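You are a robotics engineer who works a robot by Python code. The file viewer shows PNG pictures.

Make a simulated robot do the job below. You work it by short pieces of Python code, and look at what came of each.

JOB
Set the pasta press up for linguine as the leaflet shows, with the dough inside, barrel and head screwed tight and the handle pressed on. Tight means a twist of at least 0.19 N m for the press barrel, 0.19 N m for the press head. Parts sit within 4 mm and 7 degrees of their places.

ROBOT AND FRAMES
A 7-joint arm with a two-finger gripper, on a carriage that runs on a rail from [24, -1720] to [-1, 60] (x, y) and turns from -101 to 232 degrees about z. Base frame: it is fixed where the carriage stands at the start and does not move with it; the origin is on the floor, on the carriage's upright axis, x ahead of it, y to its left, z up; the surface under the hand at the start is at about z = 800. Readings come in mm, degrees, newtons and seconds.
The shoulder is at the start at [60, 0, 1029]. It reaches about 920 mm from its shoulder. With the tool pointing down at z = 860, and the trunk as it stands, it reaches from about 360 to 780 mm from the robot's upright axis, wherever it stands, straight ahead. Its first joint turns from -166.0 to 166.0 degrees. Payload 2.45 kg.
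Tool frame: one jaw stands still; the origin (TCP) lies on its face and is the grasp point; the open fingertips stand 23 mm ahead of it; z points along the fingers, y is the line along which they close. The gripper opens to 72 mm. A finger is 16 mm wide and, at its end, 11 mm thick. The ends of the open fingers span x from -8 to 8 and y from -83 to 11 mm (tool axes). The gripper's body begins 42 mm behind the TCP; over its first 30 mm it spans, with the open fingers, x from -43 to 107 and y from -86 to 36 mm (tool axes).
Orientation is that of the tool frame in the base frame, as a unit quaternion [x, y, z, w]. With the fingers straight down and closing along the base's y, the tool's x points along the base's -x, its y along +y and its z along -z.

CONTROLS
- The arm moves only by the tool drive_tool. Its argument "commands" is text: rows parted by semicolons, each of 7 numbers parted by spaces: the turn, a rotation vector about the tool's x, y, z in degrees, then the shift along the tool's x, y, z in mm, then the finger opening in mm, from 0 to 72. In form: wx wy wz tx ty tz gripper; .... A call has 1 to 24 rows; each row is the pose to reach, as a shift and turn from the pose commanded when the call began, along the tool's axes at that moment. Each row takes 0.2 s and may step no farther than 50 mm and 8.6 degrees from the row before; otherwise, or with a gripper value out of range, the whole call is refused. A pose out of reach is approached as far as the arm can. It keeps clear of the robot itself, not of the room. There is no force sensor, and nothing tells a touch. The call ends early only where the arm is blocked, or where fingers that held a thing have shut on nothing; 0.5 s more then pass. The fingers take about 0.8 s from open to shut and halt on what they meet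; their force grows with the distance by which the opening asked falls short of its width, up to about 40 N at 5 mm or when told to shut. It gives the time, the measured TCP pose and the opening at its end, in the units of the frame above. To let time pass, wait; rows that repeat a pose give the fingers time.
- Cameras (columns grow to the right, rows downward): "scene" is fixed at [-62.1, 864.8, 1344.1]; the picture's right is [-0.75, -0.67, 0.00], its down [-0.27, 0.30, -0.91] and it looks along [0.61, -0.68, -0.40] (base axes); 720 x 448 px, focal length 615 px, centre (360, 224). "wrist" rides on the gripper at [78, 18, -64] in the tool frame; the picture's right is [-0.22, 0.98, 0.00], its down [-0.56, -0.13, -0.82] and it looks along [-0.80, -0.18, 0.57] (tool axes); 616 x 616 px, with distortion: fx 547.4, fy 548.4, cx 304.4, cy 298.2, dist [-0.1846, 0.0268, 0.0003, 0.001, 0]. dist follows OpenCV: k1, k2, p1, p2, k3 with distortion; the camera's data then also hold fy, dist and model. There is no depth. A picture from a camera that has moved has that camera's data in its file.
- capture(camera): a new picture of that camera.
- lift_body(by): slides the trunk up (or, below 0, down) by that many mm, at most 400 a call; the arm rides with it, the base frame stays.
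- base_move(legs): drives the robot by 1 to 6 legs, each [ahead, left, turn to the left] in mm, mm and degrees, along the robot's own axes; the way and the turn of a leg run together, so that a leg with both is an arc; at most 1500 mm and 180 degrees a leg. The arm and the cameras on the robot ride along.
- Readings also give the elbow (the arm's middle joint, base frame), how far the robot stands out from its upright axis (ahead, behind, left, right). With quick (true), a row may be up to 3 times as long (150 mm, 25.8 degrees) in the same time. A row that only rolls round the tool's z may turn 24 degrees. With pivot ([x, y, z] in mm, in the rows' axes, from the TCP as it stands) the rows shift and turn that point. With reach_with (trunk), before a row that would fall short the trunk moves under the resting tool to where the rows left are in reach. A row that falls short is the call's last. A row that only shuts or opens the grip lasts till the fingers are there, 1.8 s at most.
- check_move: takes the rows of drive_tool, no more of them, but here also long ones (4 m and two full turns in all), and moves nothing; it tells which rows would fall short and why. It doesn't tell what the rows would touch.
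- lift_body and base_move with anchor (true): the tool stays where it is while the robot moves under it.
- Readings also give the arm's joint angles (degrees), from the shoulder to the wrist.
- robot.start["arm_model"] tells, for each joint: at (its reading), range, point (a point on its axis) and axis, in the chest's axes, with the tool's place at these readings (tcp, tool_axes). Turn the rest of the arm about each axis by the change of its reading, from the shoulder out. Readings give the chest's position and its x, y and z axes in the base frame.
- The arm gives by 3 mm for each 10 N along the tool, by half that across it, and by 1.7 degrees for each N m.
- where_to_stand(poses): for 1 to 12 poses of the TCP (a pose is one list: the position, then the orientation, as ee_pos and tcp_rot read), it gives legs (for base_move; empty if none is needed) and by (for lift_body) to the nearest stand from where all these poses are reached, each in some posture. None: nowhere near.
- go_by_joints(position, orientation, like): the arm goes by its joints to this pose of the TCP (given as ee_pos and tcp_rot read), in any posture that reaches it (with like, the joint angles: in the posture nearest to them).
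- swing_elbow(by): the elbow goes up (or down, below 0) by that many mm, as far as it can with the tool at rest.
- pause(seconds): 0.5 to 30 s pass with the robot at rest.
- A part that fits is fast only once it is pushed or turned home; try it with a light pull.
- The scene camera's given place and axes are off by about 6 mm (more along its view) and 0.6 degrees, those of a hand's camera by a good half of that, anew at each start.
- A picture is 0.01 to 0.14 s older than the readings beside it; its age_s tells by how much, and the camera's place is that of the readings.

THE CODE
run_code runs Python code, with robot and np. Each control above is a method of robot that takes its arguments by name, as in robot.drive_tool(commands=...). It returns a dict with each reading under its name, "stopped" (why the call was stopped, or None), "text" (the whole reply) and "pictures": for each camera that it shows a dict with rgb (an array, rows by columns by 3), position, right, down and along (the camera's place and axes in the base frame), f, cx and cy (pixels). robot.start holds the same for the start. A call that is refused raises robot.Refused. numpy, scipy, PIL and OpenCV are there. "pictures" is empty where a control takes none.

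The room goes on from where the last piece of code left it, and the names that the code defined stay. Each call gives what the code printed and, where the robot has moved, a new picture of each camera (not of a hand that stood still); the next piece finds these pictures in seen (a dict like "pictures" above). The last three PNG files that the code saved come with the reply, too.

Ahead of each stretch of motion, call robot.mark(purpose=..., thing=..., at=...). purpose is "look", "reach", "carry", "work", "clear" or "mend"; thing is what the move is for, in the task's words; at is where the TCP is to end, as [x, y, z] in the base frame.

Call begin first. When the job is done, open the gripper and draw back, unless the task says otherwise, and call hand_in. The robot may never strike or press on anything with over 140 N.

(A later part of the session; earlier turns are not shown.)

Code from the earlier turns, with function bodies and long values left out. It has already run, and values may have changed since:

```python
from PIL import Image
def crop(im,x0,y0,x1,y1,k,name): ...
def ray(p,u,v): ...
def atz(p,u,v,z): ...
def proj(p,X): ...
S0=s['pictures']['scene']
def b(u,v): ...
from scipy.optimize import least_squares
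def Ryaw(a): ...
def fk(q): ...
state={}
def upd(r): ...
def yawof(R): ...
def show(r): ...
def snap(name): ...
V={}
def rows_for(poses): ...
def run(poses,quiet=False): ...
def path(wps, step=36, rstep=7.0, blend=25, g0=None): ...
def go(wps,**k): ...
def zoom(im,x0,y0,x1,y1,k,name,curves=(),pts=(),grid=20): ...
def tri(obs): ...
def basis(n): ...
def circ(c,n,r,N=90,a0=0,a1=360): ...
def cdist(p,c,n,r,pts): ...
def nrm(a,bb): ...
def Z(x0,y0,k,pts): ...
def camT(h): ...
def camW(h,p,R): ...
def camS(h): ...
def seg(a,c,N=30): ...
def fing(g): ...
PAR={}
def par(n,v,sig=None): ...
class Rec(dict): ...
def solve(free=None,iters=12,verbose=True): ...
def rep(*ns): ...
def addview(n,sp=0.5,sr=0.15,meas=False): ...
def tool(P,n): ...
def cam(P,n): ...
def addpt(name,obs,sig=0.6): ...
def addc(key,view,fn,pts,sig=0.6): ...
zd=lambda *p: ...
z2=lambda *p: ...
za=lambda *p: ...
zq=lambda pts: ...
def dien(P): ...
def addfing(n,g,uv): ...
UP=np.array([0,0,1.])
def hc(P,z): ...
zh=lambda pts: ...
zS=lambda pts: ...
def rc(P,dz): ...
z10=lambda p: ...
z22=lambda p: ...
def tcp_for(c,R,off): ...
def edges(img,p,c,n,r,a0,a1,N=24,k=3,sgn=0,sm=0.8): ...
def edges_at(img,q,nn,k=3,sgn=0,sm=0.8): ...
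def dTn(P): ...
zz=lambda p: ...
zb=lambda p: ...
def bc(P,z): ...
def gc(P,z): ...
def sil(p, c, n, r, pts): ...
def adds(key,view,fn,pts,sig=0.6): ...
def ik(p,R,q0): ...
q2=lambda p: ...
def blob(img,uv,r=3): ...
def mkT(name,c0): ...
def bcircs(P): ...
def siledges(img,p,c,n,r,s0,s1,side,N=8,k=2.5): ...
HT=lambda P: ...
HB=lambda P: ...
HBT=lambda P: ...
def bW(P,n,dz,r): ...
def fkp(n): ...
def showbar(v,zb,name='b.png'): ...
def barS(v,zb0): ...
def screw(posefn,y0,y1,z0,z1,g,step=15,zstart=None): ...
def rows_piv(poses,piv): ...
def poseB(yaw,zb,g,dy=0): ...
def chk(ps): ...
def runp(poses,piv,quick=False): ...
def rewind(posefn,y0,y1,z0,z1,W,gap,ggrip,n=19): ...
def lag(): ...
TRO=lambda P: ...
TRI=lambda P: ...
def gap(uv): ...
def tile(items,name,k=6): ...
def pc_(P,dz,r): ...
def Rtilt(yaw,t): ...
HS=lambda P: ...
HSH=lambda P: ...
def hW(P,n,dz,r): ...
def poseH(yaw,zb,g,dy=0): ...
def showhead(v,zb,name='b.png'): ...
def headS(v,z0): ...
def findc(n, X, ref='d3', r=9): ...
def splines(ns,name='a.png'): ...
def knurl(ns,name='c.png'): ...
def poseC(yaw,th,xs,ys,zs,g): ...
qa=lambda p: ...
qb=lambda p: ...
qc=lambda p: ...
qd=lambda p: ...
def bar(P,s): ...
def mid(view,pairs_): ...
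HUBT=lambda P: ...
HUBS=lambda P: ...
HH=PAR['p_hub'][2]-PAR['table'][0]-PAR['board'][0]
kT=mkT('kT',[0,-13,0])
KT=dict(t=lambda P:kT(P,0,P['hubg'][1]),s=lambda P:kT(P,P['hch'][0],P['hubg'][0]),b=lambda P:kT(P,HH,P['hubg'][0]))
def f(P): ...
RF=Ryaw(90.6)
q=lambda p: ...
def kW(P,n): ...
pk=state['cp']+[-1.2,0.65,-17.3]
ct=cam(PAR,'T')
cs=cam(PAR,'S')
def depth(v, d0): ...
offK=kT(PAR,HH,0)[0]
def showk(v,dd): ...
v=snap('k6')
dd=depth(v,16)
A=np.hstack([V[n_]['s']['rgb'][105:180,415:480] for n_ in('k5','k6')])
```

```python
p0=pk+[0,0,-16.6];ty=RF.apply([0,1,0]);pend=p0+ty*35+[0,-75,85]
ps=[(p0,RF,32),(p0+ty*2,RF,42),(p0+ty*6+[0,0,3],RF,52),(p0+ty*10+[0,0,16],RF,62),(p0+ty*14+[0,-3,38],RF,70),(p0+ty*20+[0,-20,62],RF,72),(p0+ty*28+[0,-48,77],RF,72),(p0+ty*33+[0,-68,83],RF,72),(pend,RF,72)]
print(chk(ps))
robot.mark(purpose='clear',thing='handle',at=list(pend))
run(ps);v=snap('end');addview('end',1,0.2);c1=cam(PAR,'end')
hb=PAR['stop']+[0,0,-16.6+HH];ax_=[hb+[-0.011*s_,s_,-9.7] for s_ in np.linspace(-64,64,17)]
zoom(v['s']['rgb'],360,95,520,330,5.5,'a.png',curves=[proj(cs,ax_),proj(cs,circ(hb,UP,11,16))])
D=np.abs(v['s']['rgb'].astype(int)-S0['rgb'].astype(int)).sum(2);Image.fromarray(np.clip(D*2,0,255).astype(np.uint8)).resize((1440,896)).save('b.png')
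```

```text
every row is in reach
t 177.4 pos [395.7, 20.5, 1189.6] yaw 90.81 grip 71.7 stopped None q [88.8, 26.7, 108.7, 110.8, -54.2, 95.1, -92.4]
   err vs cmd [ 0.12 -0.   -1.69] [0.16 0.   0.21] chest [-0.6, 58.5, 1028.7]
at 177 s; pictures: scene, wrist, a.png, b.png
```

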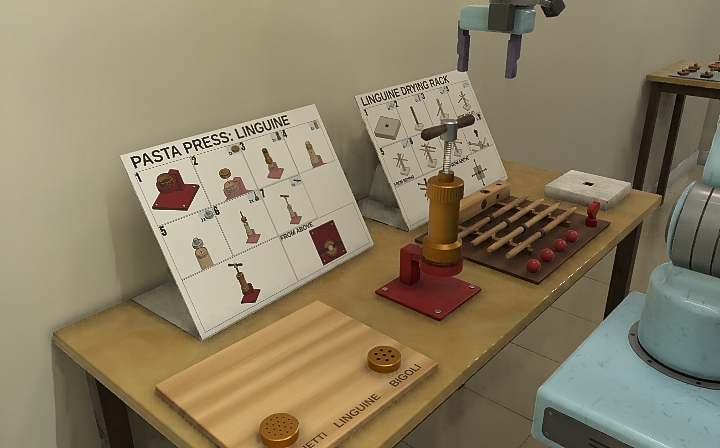

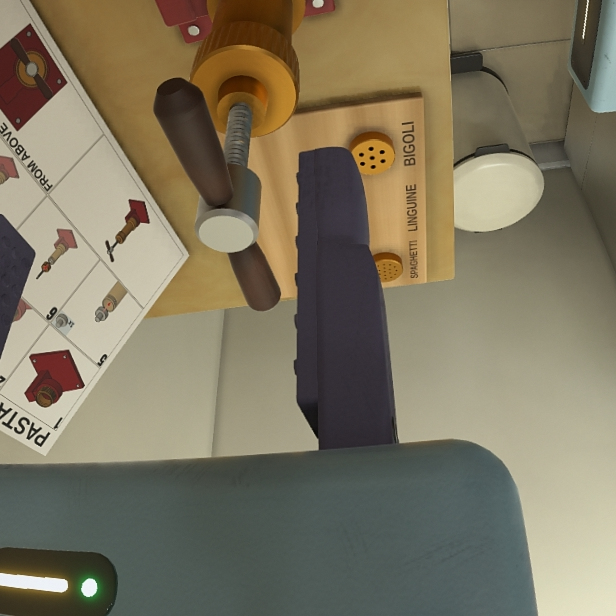

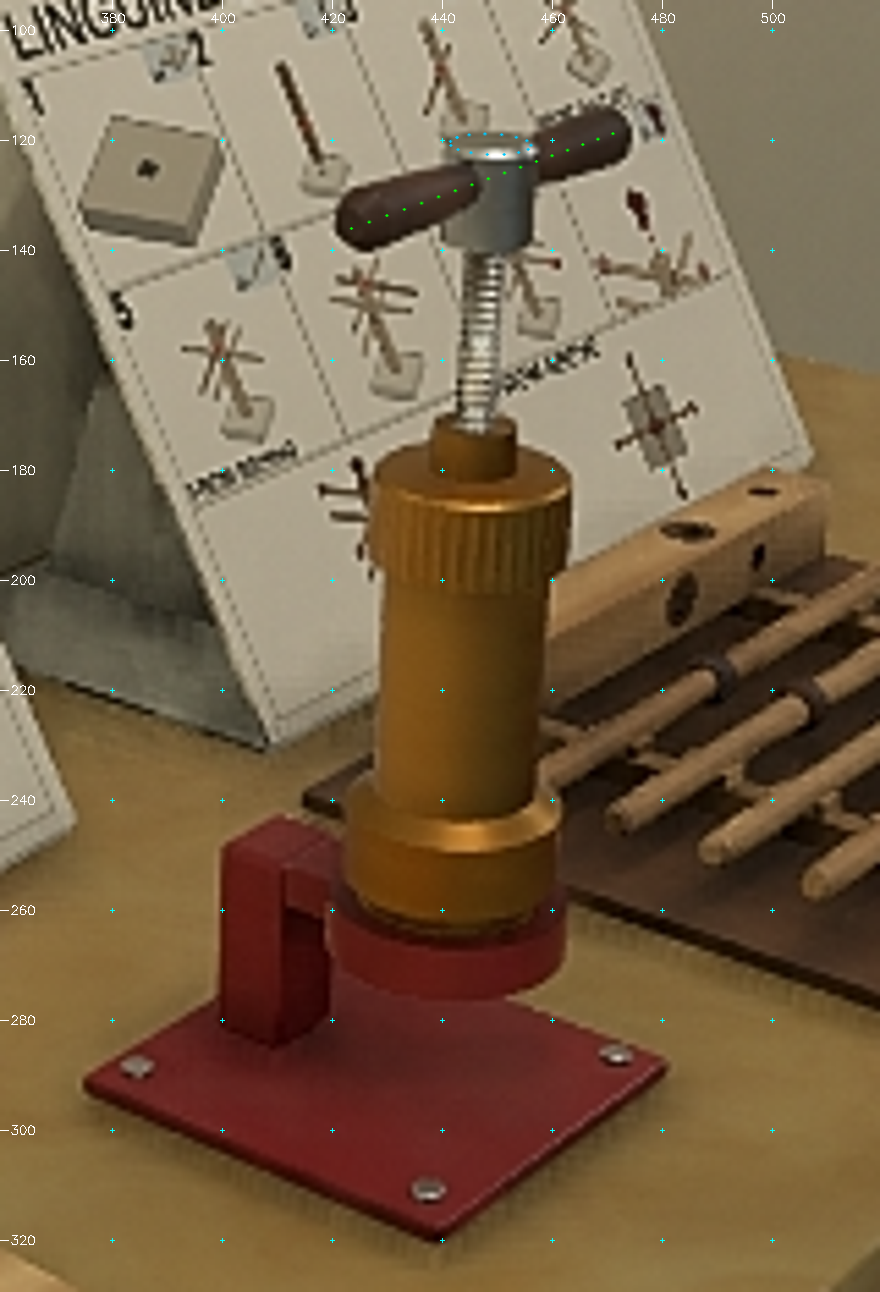

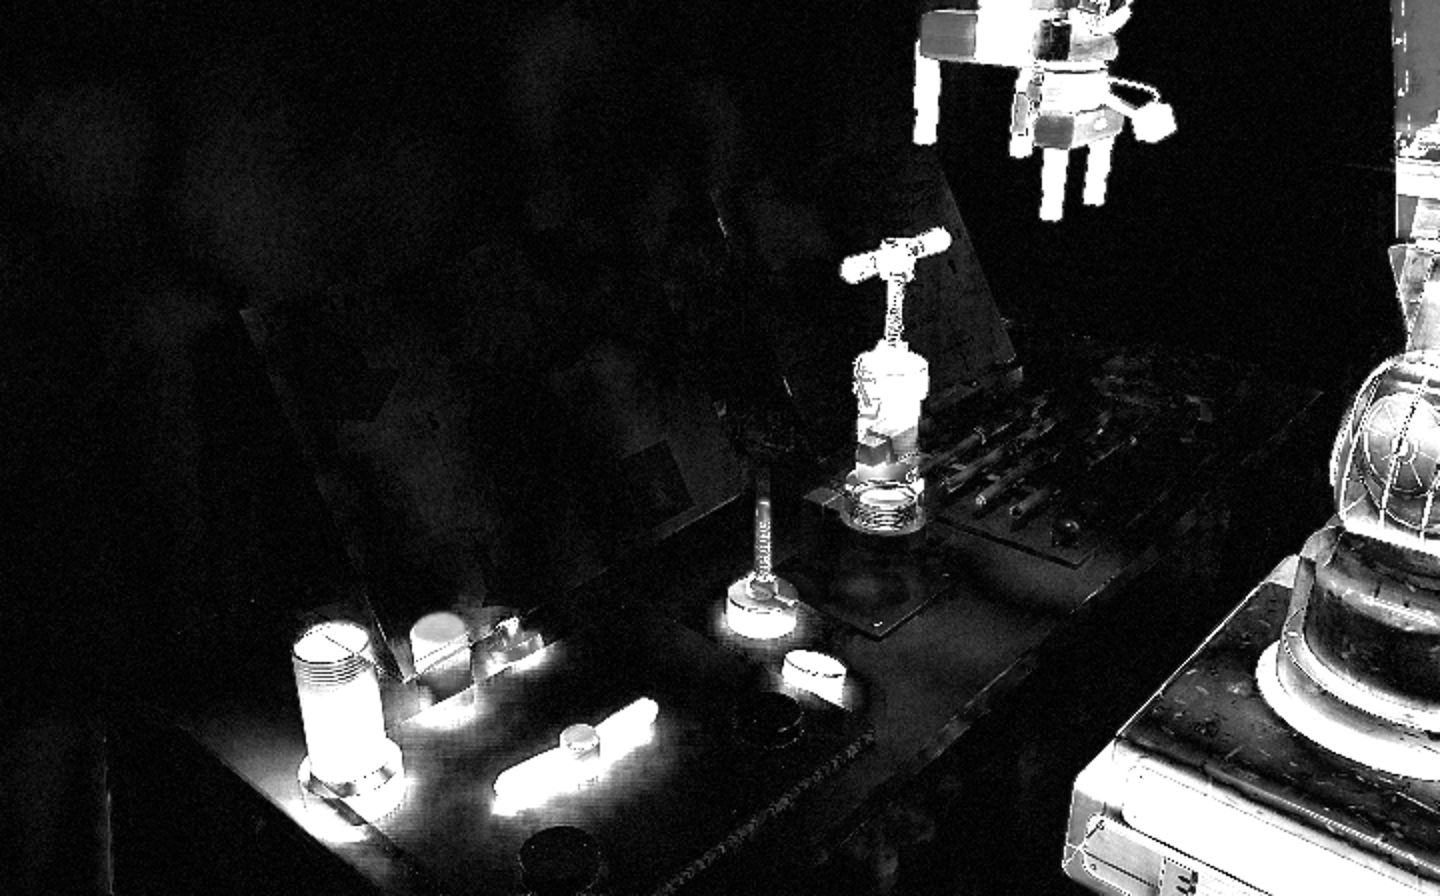

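Request:
hand_in()

```text
Handed in.
```

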